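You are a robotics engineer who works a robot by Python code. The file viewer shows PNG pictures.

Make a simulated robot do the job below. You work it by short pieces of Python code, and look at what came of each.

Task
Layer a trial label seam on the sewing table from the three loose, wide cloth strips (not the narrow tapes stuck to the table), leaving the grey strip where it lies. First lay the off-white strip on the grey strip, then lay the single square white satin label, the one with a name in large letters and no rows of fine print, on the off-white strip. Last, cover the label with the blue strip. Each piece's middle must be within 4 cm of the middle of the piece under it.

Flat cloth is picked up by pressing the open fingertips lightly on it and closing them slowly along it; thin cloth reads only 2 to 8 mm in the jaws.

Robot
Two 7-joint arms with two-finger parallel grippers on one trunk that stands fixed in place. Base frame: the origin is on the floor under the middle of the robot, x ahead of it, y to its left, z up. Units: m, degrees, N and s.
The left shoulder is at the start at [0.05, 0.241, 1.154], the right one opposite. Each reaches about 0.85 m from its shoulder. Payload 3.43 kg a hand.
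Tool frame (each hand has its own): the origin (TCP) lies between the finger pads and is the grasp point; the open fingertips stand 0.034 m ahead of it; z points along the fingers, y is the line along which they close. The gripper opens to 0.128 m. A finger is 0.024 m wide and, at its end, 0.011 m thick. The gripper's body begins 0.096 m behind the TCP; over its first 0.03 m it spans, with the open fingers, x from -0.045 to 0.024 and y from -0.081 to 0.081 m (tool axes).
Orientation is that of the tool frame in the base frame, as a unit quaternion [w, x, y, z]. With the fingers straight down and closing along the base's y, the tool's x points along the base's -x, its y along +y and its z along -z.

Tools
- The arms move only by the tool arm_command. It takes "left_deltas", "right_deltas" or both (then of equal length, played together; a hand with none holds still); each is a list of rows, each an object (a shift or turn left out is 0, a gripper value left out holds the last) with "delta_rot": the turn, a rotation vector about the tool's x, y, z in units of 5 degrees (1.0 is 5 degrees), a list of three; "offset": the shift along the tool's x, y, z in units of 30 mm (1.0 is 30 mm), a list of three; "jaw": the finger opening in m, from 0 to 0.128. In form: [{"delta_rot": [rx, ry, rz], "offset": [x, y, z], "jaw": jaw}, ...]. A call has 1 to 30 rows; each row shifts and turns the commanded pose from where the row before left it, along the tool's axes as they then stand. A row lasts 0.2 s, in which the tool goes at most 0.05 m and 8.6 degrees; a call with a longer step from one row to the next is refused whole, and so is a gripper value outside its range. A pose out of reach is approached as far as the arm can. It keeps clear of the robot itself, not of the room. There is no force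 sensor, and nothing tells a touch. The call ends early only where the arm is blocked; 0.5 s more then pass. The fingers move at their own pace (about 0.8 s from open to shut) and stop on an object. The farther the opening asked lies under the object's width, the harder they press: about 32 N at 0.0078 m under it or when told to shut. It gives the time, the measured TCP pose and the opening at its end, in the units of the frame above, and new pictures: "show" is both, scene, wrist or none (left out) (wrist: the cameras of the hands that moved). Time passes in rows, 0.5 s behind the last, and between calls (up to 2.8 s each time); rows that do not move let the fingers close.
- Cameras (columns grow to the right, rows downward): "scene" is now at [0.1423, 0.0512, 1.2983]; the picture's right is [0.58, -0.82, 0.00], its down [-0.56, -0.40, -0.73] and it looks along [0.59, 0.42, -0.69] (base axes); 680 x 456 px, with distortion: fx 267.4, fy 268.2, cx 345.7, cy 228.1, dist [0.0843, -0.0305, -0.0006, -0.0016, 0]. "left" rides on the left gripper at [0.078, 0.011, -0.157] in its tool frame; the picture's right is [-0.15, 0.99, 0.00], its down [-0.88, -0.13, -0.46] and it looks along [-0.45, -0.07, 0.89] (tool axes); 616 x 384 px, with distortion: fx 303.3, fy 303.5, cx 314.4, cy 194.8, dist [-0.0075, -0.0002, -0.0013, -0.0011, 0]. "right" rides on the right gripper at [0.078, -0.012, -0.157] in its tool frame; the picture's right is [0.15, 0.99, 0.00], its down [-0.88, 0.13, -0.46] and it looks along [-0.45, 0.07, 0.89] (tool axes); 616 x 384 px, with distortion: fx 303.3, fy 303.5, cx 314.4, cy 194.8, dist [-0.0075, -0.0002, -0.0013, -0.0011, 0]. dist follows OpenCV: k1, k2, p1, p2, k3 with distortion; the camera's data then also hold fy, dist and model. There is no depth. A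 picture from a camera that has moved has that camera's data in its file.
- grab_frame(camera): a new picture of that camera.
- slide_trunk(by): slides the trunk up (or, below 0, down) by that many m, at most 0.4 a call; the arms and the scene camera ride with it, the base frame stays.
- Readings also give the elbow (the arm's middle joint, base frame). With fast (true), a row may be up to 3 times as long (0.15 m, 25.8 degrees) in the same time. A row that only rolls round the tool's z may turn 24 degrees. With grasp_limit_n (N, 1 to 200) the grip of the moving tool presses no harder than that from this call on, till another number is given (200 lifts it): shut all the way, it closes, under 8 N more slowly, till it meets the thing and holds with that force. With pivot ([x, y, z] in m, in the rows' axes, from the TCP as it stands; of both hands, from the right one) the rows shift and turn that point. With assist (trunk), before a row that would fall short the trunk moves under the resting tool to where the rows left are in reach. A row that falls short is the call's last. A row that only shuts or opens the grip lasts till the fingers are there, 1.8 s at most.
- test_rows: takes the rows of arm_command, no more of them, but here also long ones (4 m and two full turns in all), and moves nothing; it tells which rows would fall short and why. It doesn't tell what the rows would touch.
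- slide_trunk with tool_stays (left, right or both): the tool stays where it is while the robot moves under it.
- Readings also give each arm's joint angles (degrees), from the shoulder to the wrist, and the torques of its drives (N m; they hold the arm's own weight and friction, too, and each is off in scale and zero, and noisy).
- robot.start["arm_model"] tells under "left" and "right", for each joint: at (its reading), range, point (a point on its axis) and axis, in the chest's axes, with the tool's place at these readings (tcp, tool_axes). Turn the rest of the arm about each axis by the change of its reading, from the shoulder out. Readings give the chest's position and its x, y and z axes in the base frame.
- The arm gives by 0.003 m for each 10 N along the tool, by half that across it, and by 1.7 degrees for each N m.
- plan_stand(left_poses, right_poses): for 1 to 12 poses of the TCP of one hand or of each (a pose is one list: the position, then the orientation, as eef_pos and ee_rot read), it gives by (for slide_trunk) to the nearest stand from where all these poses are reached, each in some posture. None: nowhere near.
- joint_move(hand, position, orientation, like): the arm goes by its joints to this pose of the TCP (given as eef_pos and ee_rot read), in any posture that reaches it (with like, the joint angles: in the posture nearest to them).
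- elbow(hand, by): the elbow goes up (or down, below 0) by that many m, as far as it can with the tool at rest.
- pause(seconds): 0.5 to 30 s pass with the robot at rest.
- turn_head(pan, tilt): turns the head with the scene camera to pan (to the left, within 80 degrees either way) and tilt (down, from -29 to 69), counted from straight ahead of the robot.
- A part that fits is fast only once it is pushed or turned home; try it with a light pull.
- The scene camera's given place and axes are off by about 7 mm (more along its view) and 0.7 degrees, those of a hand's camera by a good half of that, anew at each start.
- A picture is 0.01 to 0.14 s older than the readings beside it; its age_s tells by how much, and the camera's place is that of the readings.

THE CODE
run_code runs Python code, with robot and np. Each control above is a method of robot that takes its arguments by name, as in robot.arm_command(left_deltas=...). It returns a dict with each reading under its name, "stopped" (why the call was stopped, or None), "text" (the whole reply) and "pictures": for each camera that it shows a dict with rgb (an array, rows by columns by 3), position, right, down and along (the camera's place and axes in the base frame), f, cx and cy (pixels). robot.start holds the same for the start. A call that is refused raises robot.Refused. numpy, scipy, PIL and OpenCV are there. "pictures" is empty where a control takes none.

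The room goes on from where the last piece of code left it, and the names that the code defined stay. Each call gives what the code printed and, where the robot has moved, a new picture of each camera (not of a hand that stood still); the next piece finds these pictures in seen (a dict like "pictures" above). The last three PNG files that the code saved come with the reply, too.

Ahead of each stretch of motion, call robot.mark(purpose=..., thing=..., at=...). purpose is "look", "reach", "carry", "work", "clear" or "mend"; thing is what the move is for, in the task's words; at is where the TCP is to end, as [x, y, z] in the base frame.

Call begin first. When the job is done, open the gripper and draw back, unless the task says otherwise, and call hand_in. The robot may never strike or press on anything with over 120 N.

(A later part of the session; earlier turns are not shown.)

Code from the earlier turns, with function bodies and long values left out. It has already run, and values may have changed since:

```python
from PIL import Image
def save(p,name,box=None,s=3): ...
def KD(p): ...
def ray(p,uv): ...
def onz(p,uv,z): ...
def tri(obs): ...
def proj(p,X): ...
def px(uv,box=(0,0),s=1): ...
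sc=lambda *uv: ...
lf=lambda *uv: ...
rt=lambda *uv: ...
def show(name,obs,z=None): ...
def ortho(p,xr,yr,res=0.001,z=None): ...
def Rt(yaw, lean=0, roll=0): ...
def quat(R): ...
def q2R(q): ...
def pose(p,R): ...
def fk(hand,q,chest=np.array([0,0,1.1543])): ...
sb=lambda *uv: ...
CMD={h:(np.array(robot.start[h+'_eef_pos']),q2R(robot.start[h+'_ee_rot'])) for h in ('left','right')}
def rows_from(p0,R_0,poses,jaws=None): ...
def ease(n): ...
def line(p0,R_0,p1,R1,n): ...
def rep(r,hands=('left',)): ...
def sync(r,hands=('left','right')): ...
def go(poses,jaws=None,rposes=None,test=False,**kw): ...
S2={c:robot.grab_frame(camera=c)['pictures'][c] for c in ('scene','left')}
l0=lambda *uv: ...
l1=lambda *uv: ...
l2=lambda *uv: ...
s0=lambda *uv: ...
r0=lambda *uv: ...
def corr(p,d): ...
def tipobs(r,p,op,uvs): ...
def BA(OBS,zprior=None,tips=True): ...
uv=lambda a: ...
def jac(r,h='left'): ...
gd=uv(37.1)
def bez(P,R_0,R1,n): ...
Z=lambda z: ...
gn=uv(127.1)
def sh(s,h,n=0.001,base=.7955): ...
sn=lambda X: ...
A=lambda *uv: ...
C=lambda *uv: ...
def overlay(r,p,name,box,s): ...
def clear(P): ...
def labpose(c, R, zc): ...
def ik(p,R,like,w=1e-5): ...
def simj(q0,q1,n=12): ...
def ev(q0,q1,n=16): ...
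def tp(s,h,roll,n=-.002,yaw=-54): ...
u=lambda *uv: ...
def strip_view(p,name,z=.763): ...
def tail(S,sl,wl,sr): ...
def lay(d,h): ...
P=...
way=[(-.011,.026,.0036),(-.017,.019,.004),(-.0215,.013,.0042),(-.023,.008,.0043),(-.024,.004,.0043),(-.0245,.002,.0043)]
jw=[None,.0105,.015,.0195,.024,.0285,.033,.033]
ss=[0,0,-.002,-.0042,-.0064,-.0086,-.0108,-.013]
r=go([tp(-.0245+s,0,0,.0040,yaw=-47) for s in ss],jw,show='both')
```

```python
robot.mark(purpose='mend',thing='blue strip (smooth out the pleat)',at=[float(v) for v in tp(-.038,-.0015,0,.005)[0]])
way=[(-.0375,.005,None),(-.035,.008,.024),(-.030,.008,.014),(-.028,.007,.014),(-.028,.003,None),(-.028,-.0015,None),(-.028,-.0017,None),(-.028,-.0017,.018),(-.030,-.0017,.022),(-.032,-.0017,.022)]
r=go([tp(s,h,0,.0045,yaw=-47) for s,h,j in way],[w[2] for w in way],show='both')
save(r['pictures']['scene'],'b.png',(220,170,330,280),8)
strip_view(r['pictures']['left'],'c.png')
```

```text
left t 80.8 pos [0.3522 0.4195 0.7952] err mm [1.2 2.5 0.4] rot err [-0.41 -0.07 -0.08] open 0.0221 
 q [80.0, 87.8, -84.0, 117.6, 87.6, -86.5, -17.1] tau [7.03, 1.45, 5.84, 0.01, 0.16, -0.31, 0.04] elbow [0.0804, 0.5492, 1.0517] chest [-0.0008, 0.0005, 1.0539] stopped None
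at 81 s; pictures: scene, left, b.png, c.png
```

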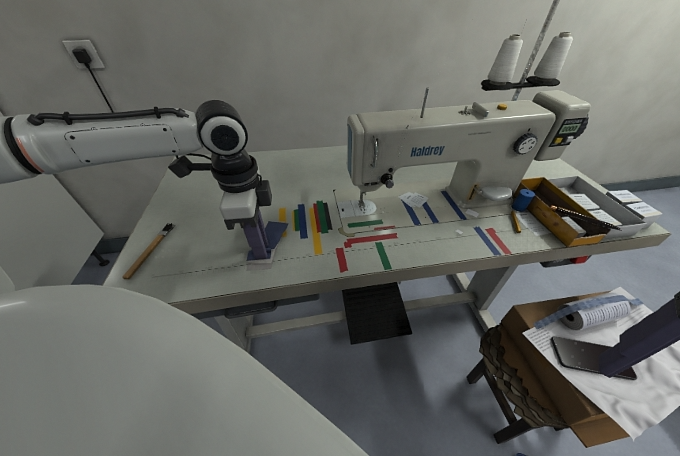

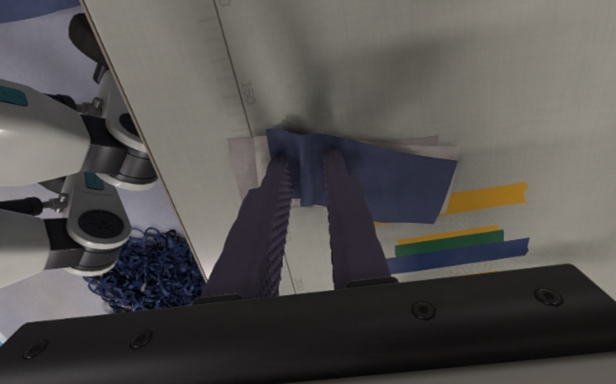

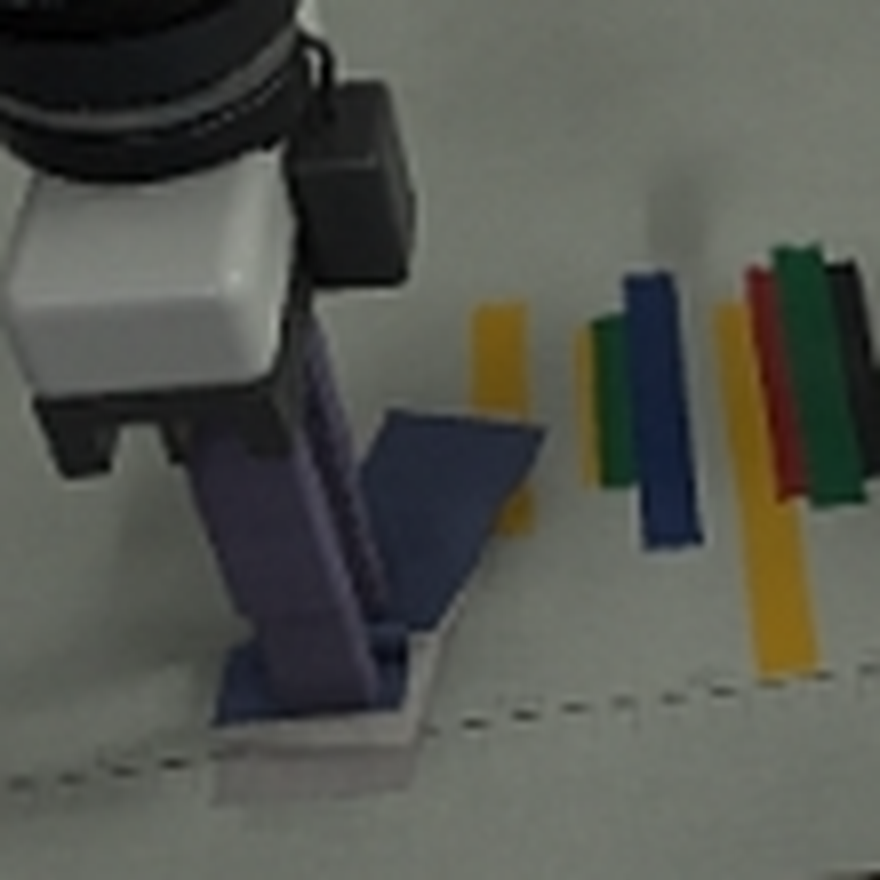

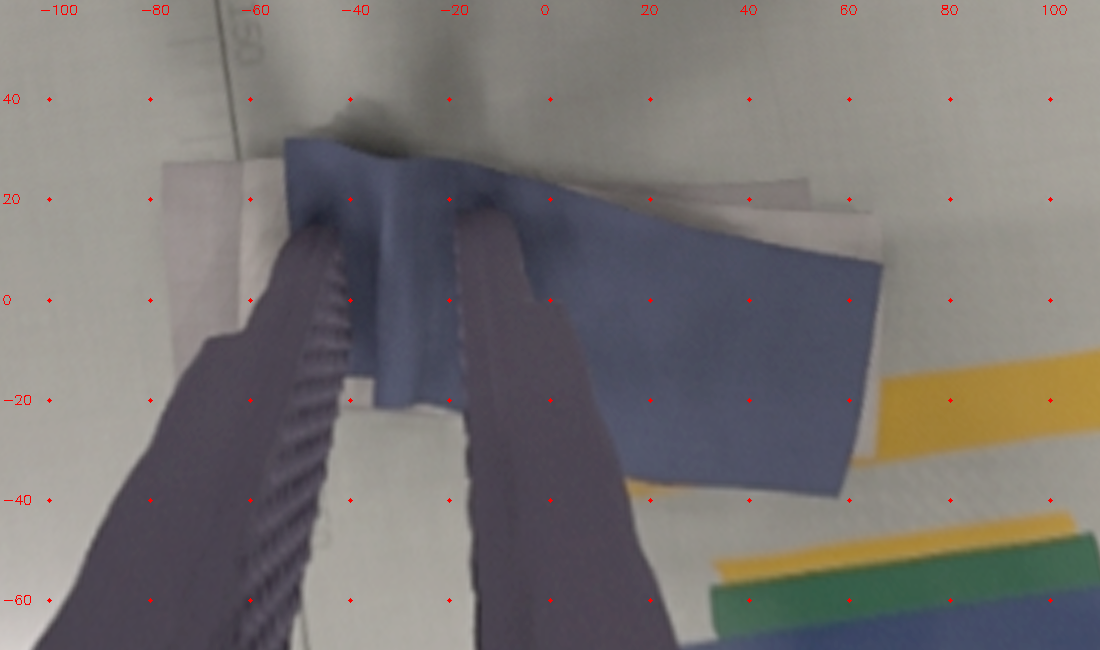

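```python
way=[(-.032,.026),(-.0327,.030),(-.0334,.034),(-.034,.034)]
r=go([tp(s,-.0017,0,.0045,yaw=-47) for s,j in way],[w[1] for w in way],show='both')
save(r['pictures']['scene'],'b.png',(220,170,330,280),8)
strip_view(r['pictures']['left'],'c.png')
```

```text
left t 82.0 pos [0.3503 0.4171 0.7956] err mm [0.9 1.3 0.8] rot err [-0.41 -0.07 -0.08] open 0.034 
 q [80.0, 88.0, -84.0, 118.2, 87.6, -86.4, -16.8] tau [7.31, 2.77, 5.49, 0.04, 0.13, -0.02, 0.04] elbow [0.0799, 0.5503, 1.0473] chest [-0.0008, 0.0005, 1.0539] stopped None
at 82 s; pictures: scene, left, b.png, c.png
```

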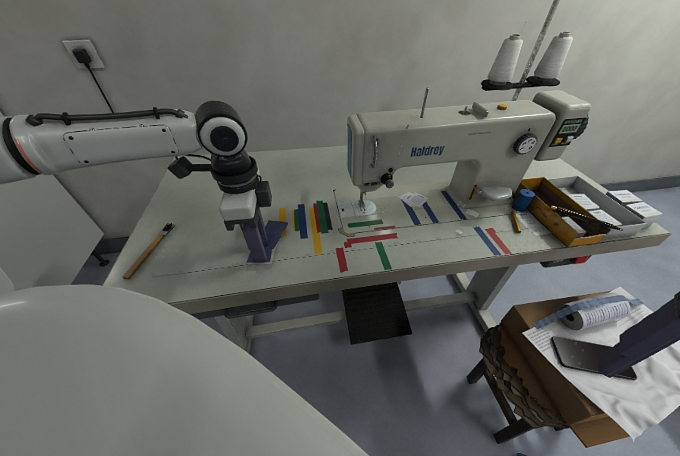

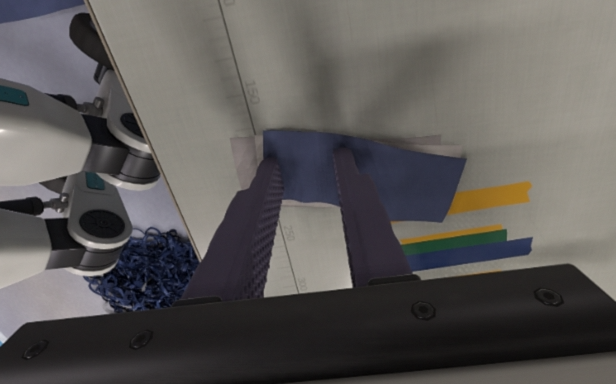

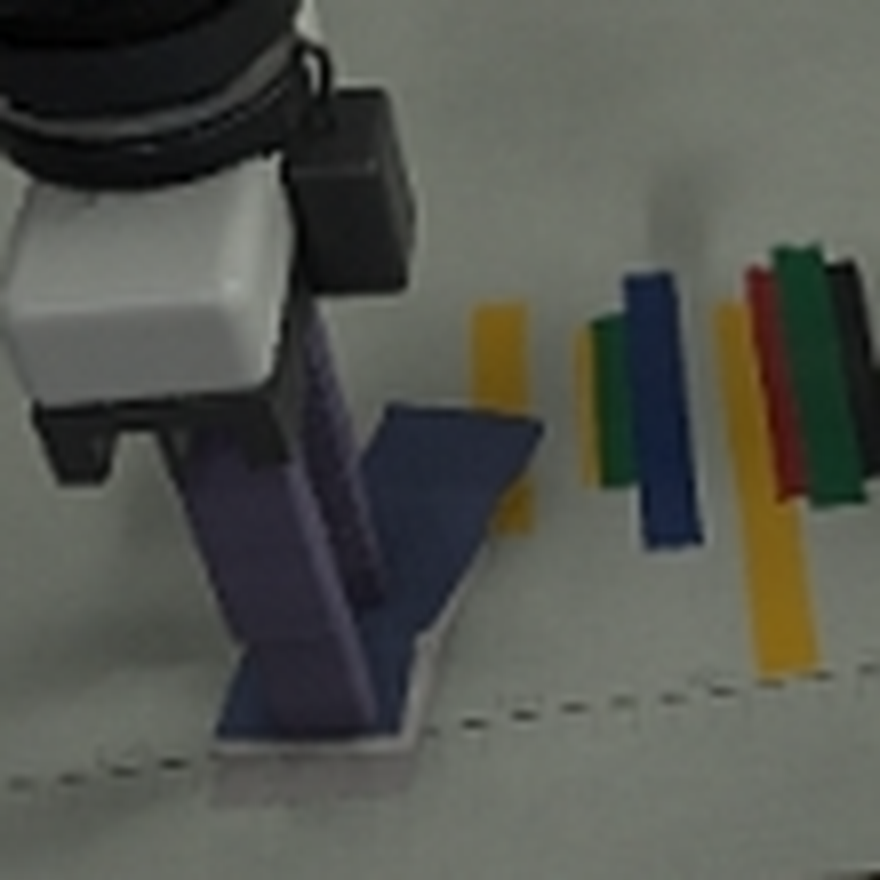

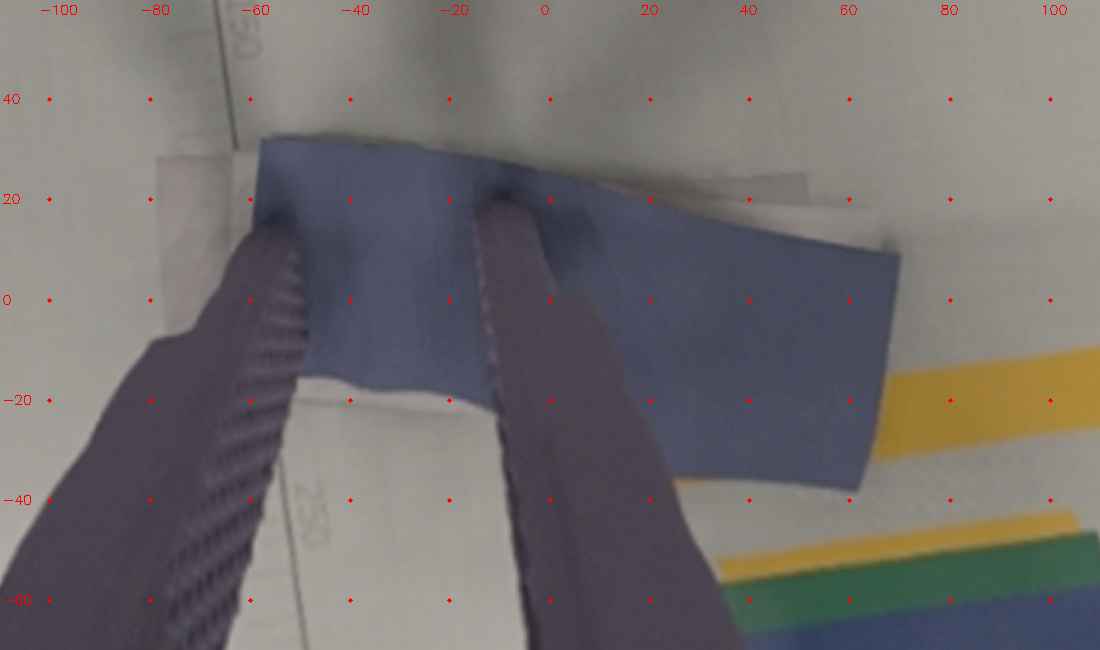

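```python
pc,Rc=CMD['left'];pe=pc+Z(.13)+.035*gn+.01*gd
robot.mark(purpose='clear',thing='blue strip',at=[float(v) for v in pe])
P=[(pc+Z(.004),Rc),(pc+Z(.013),Rc)]+bez([pc+Z(.013),pc+Z(.08),pe],Rc,Rc,6)
r=go(P,[None,None,None,.06,.09,.128,.128,.128],show='both')
SF={c:robot.grab_frame(camera=c)['pictures'][c] for c in ('scene','left')}
save(SF['scene'],'b.png',(220,170,330,280),8)
strip_view(SF['left'],'c.png')
a=np.array(Image.fromarray(S2['scene']['rgb'].astype(np.uint8)).crop((110,80,680,320)).resize((1425,600),Image.LANCZOS));b=np.array(Image.fromarray(SF['scene']['rgb'].astype(np.uint8)).crop((110,80,680,320)).resize((1425,600),Image.LANCZOS))
Image.fromarray(np.vstack([a,b])).save('a.png')
```

```text
left t 84.2 pos [0.3384 0.4522 0.928 ] err mm [2.2 2.5 3.2] rot err [-0.09 -0.21  0.03] open 0.1277 
 q [90.5, 89.2, -69.4, 112.2, 98.2, -109.3, -22.5] tau [7.88, -0.7, 5.76, -0.67, -0.1, -0.04, 0.01] elbow [0.0727, 0.5511, 1.0591] chest [-0.0007, 0.0006, 1.0539] stopped None
at 84 s; pictures: scene, left, b.png, c.png, a.png
```

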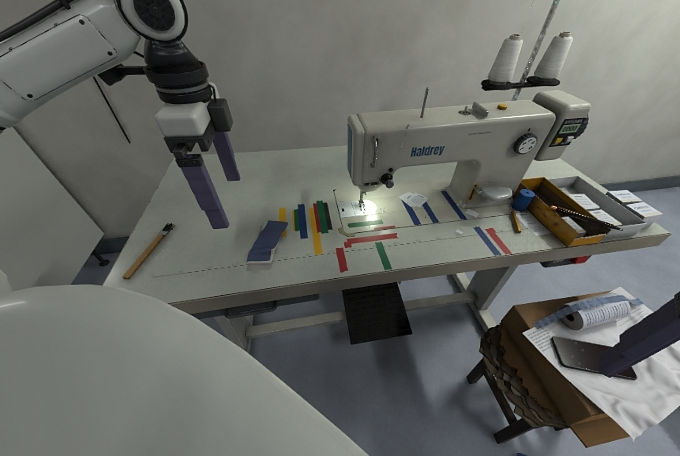

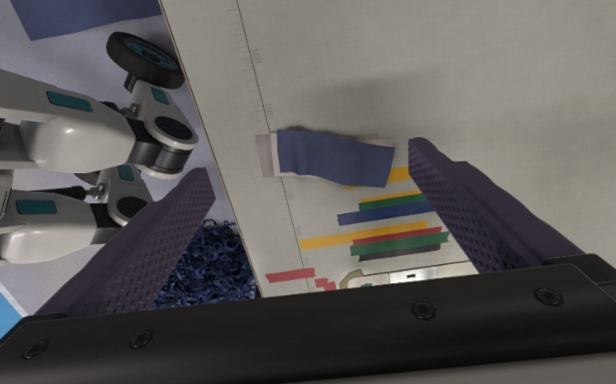

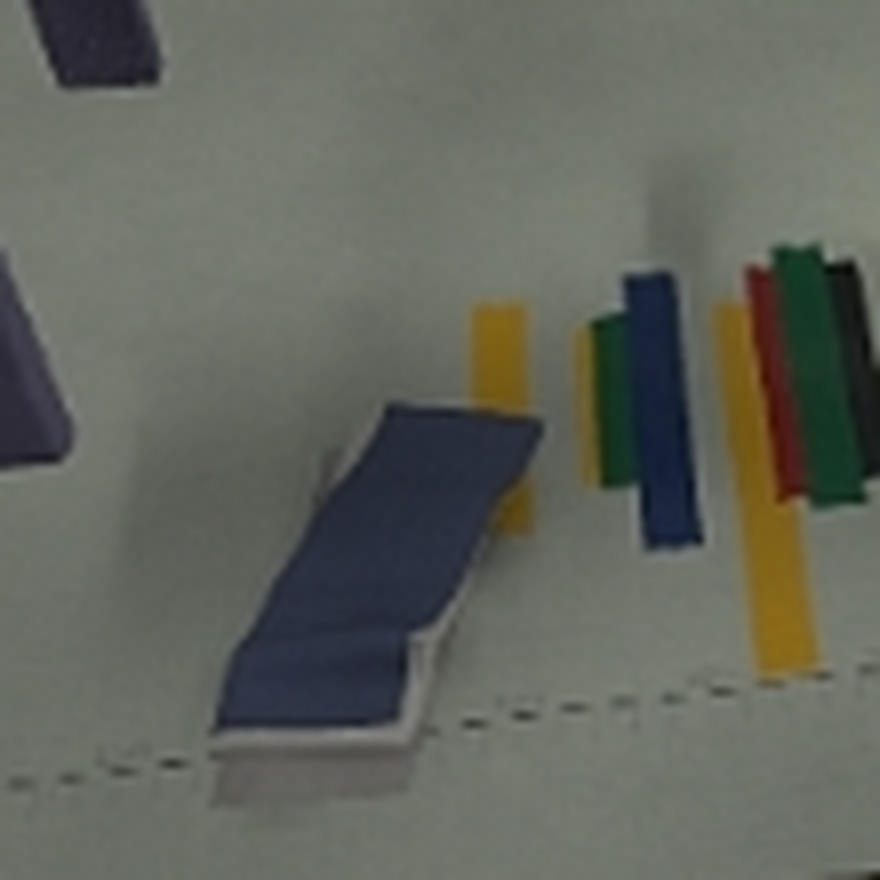

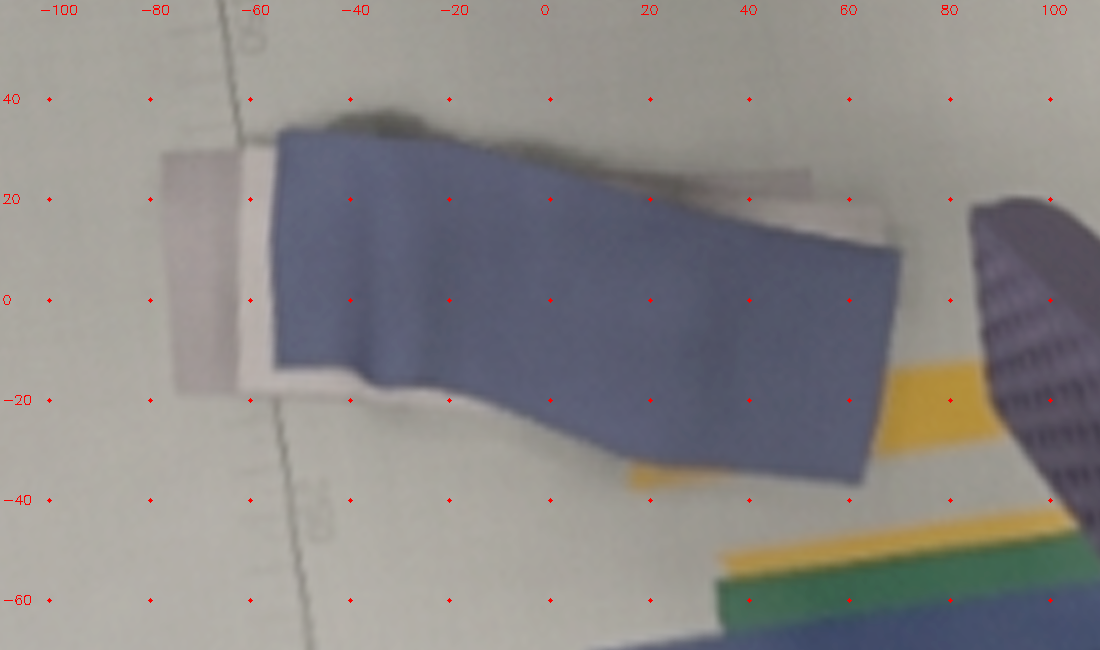

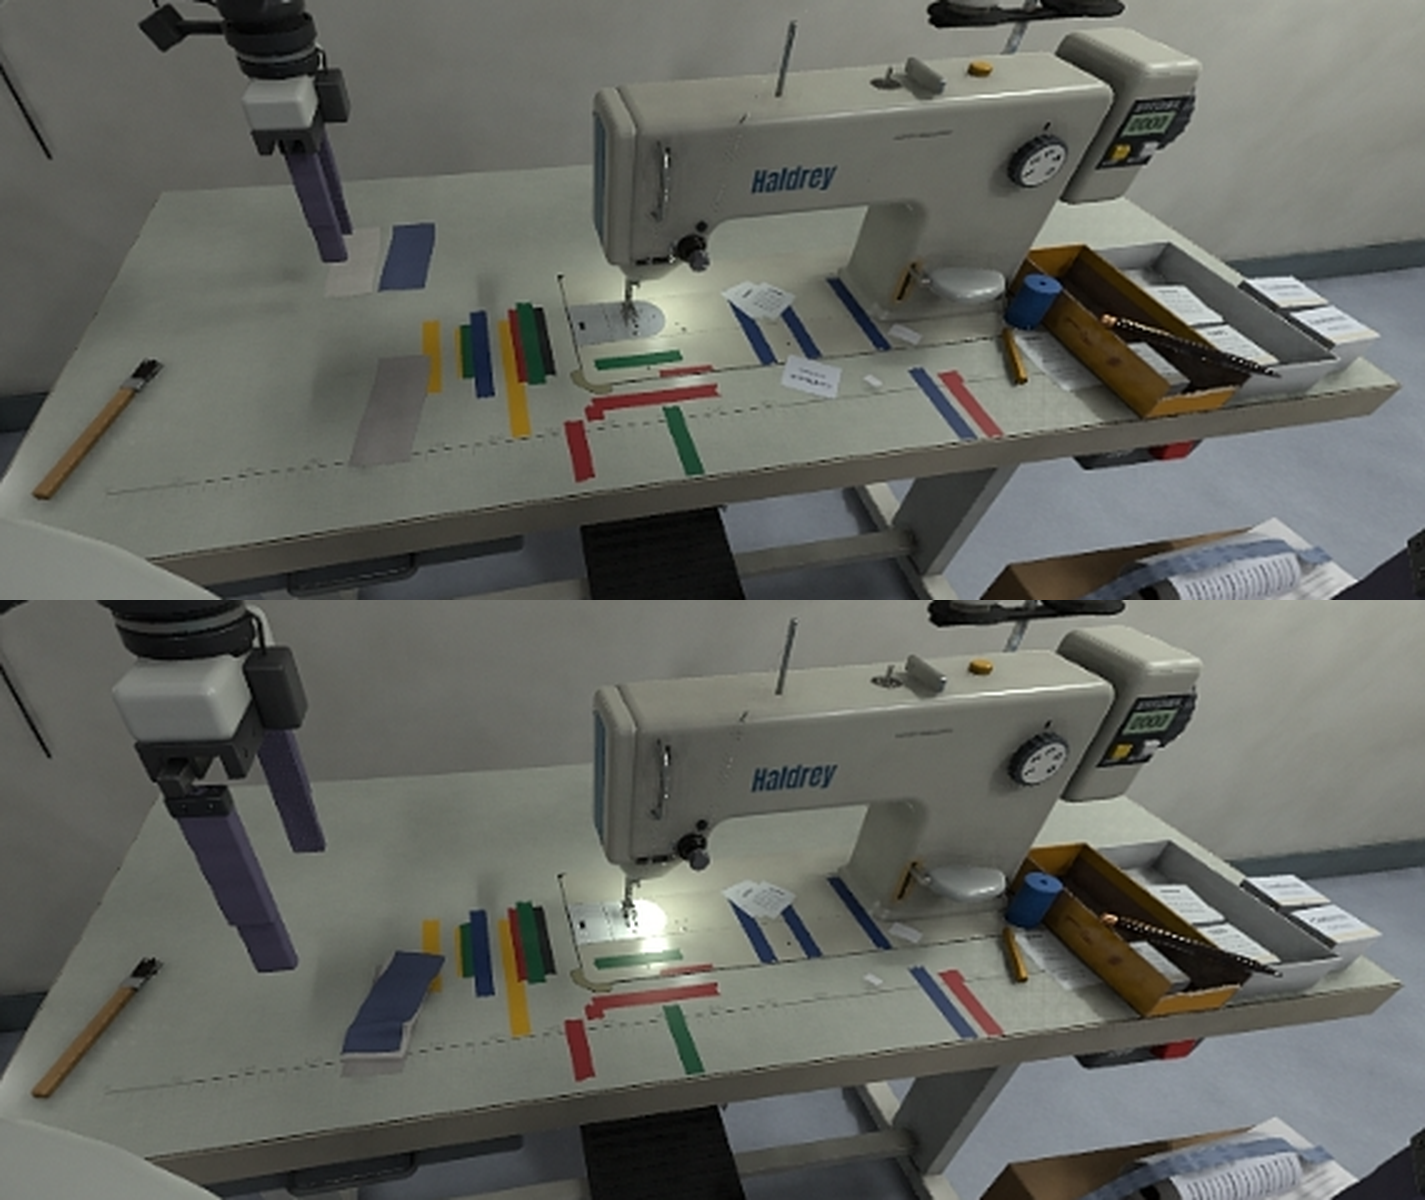

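Request:
hand_in()

```text
Handed in.
```

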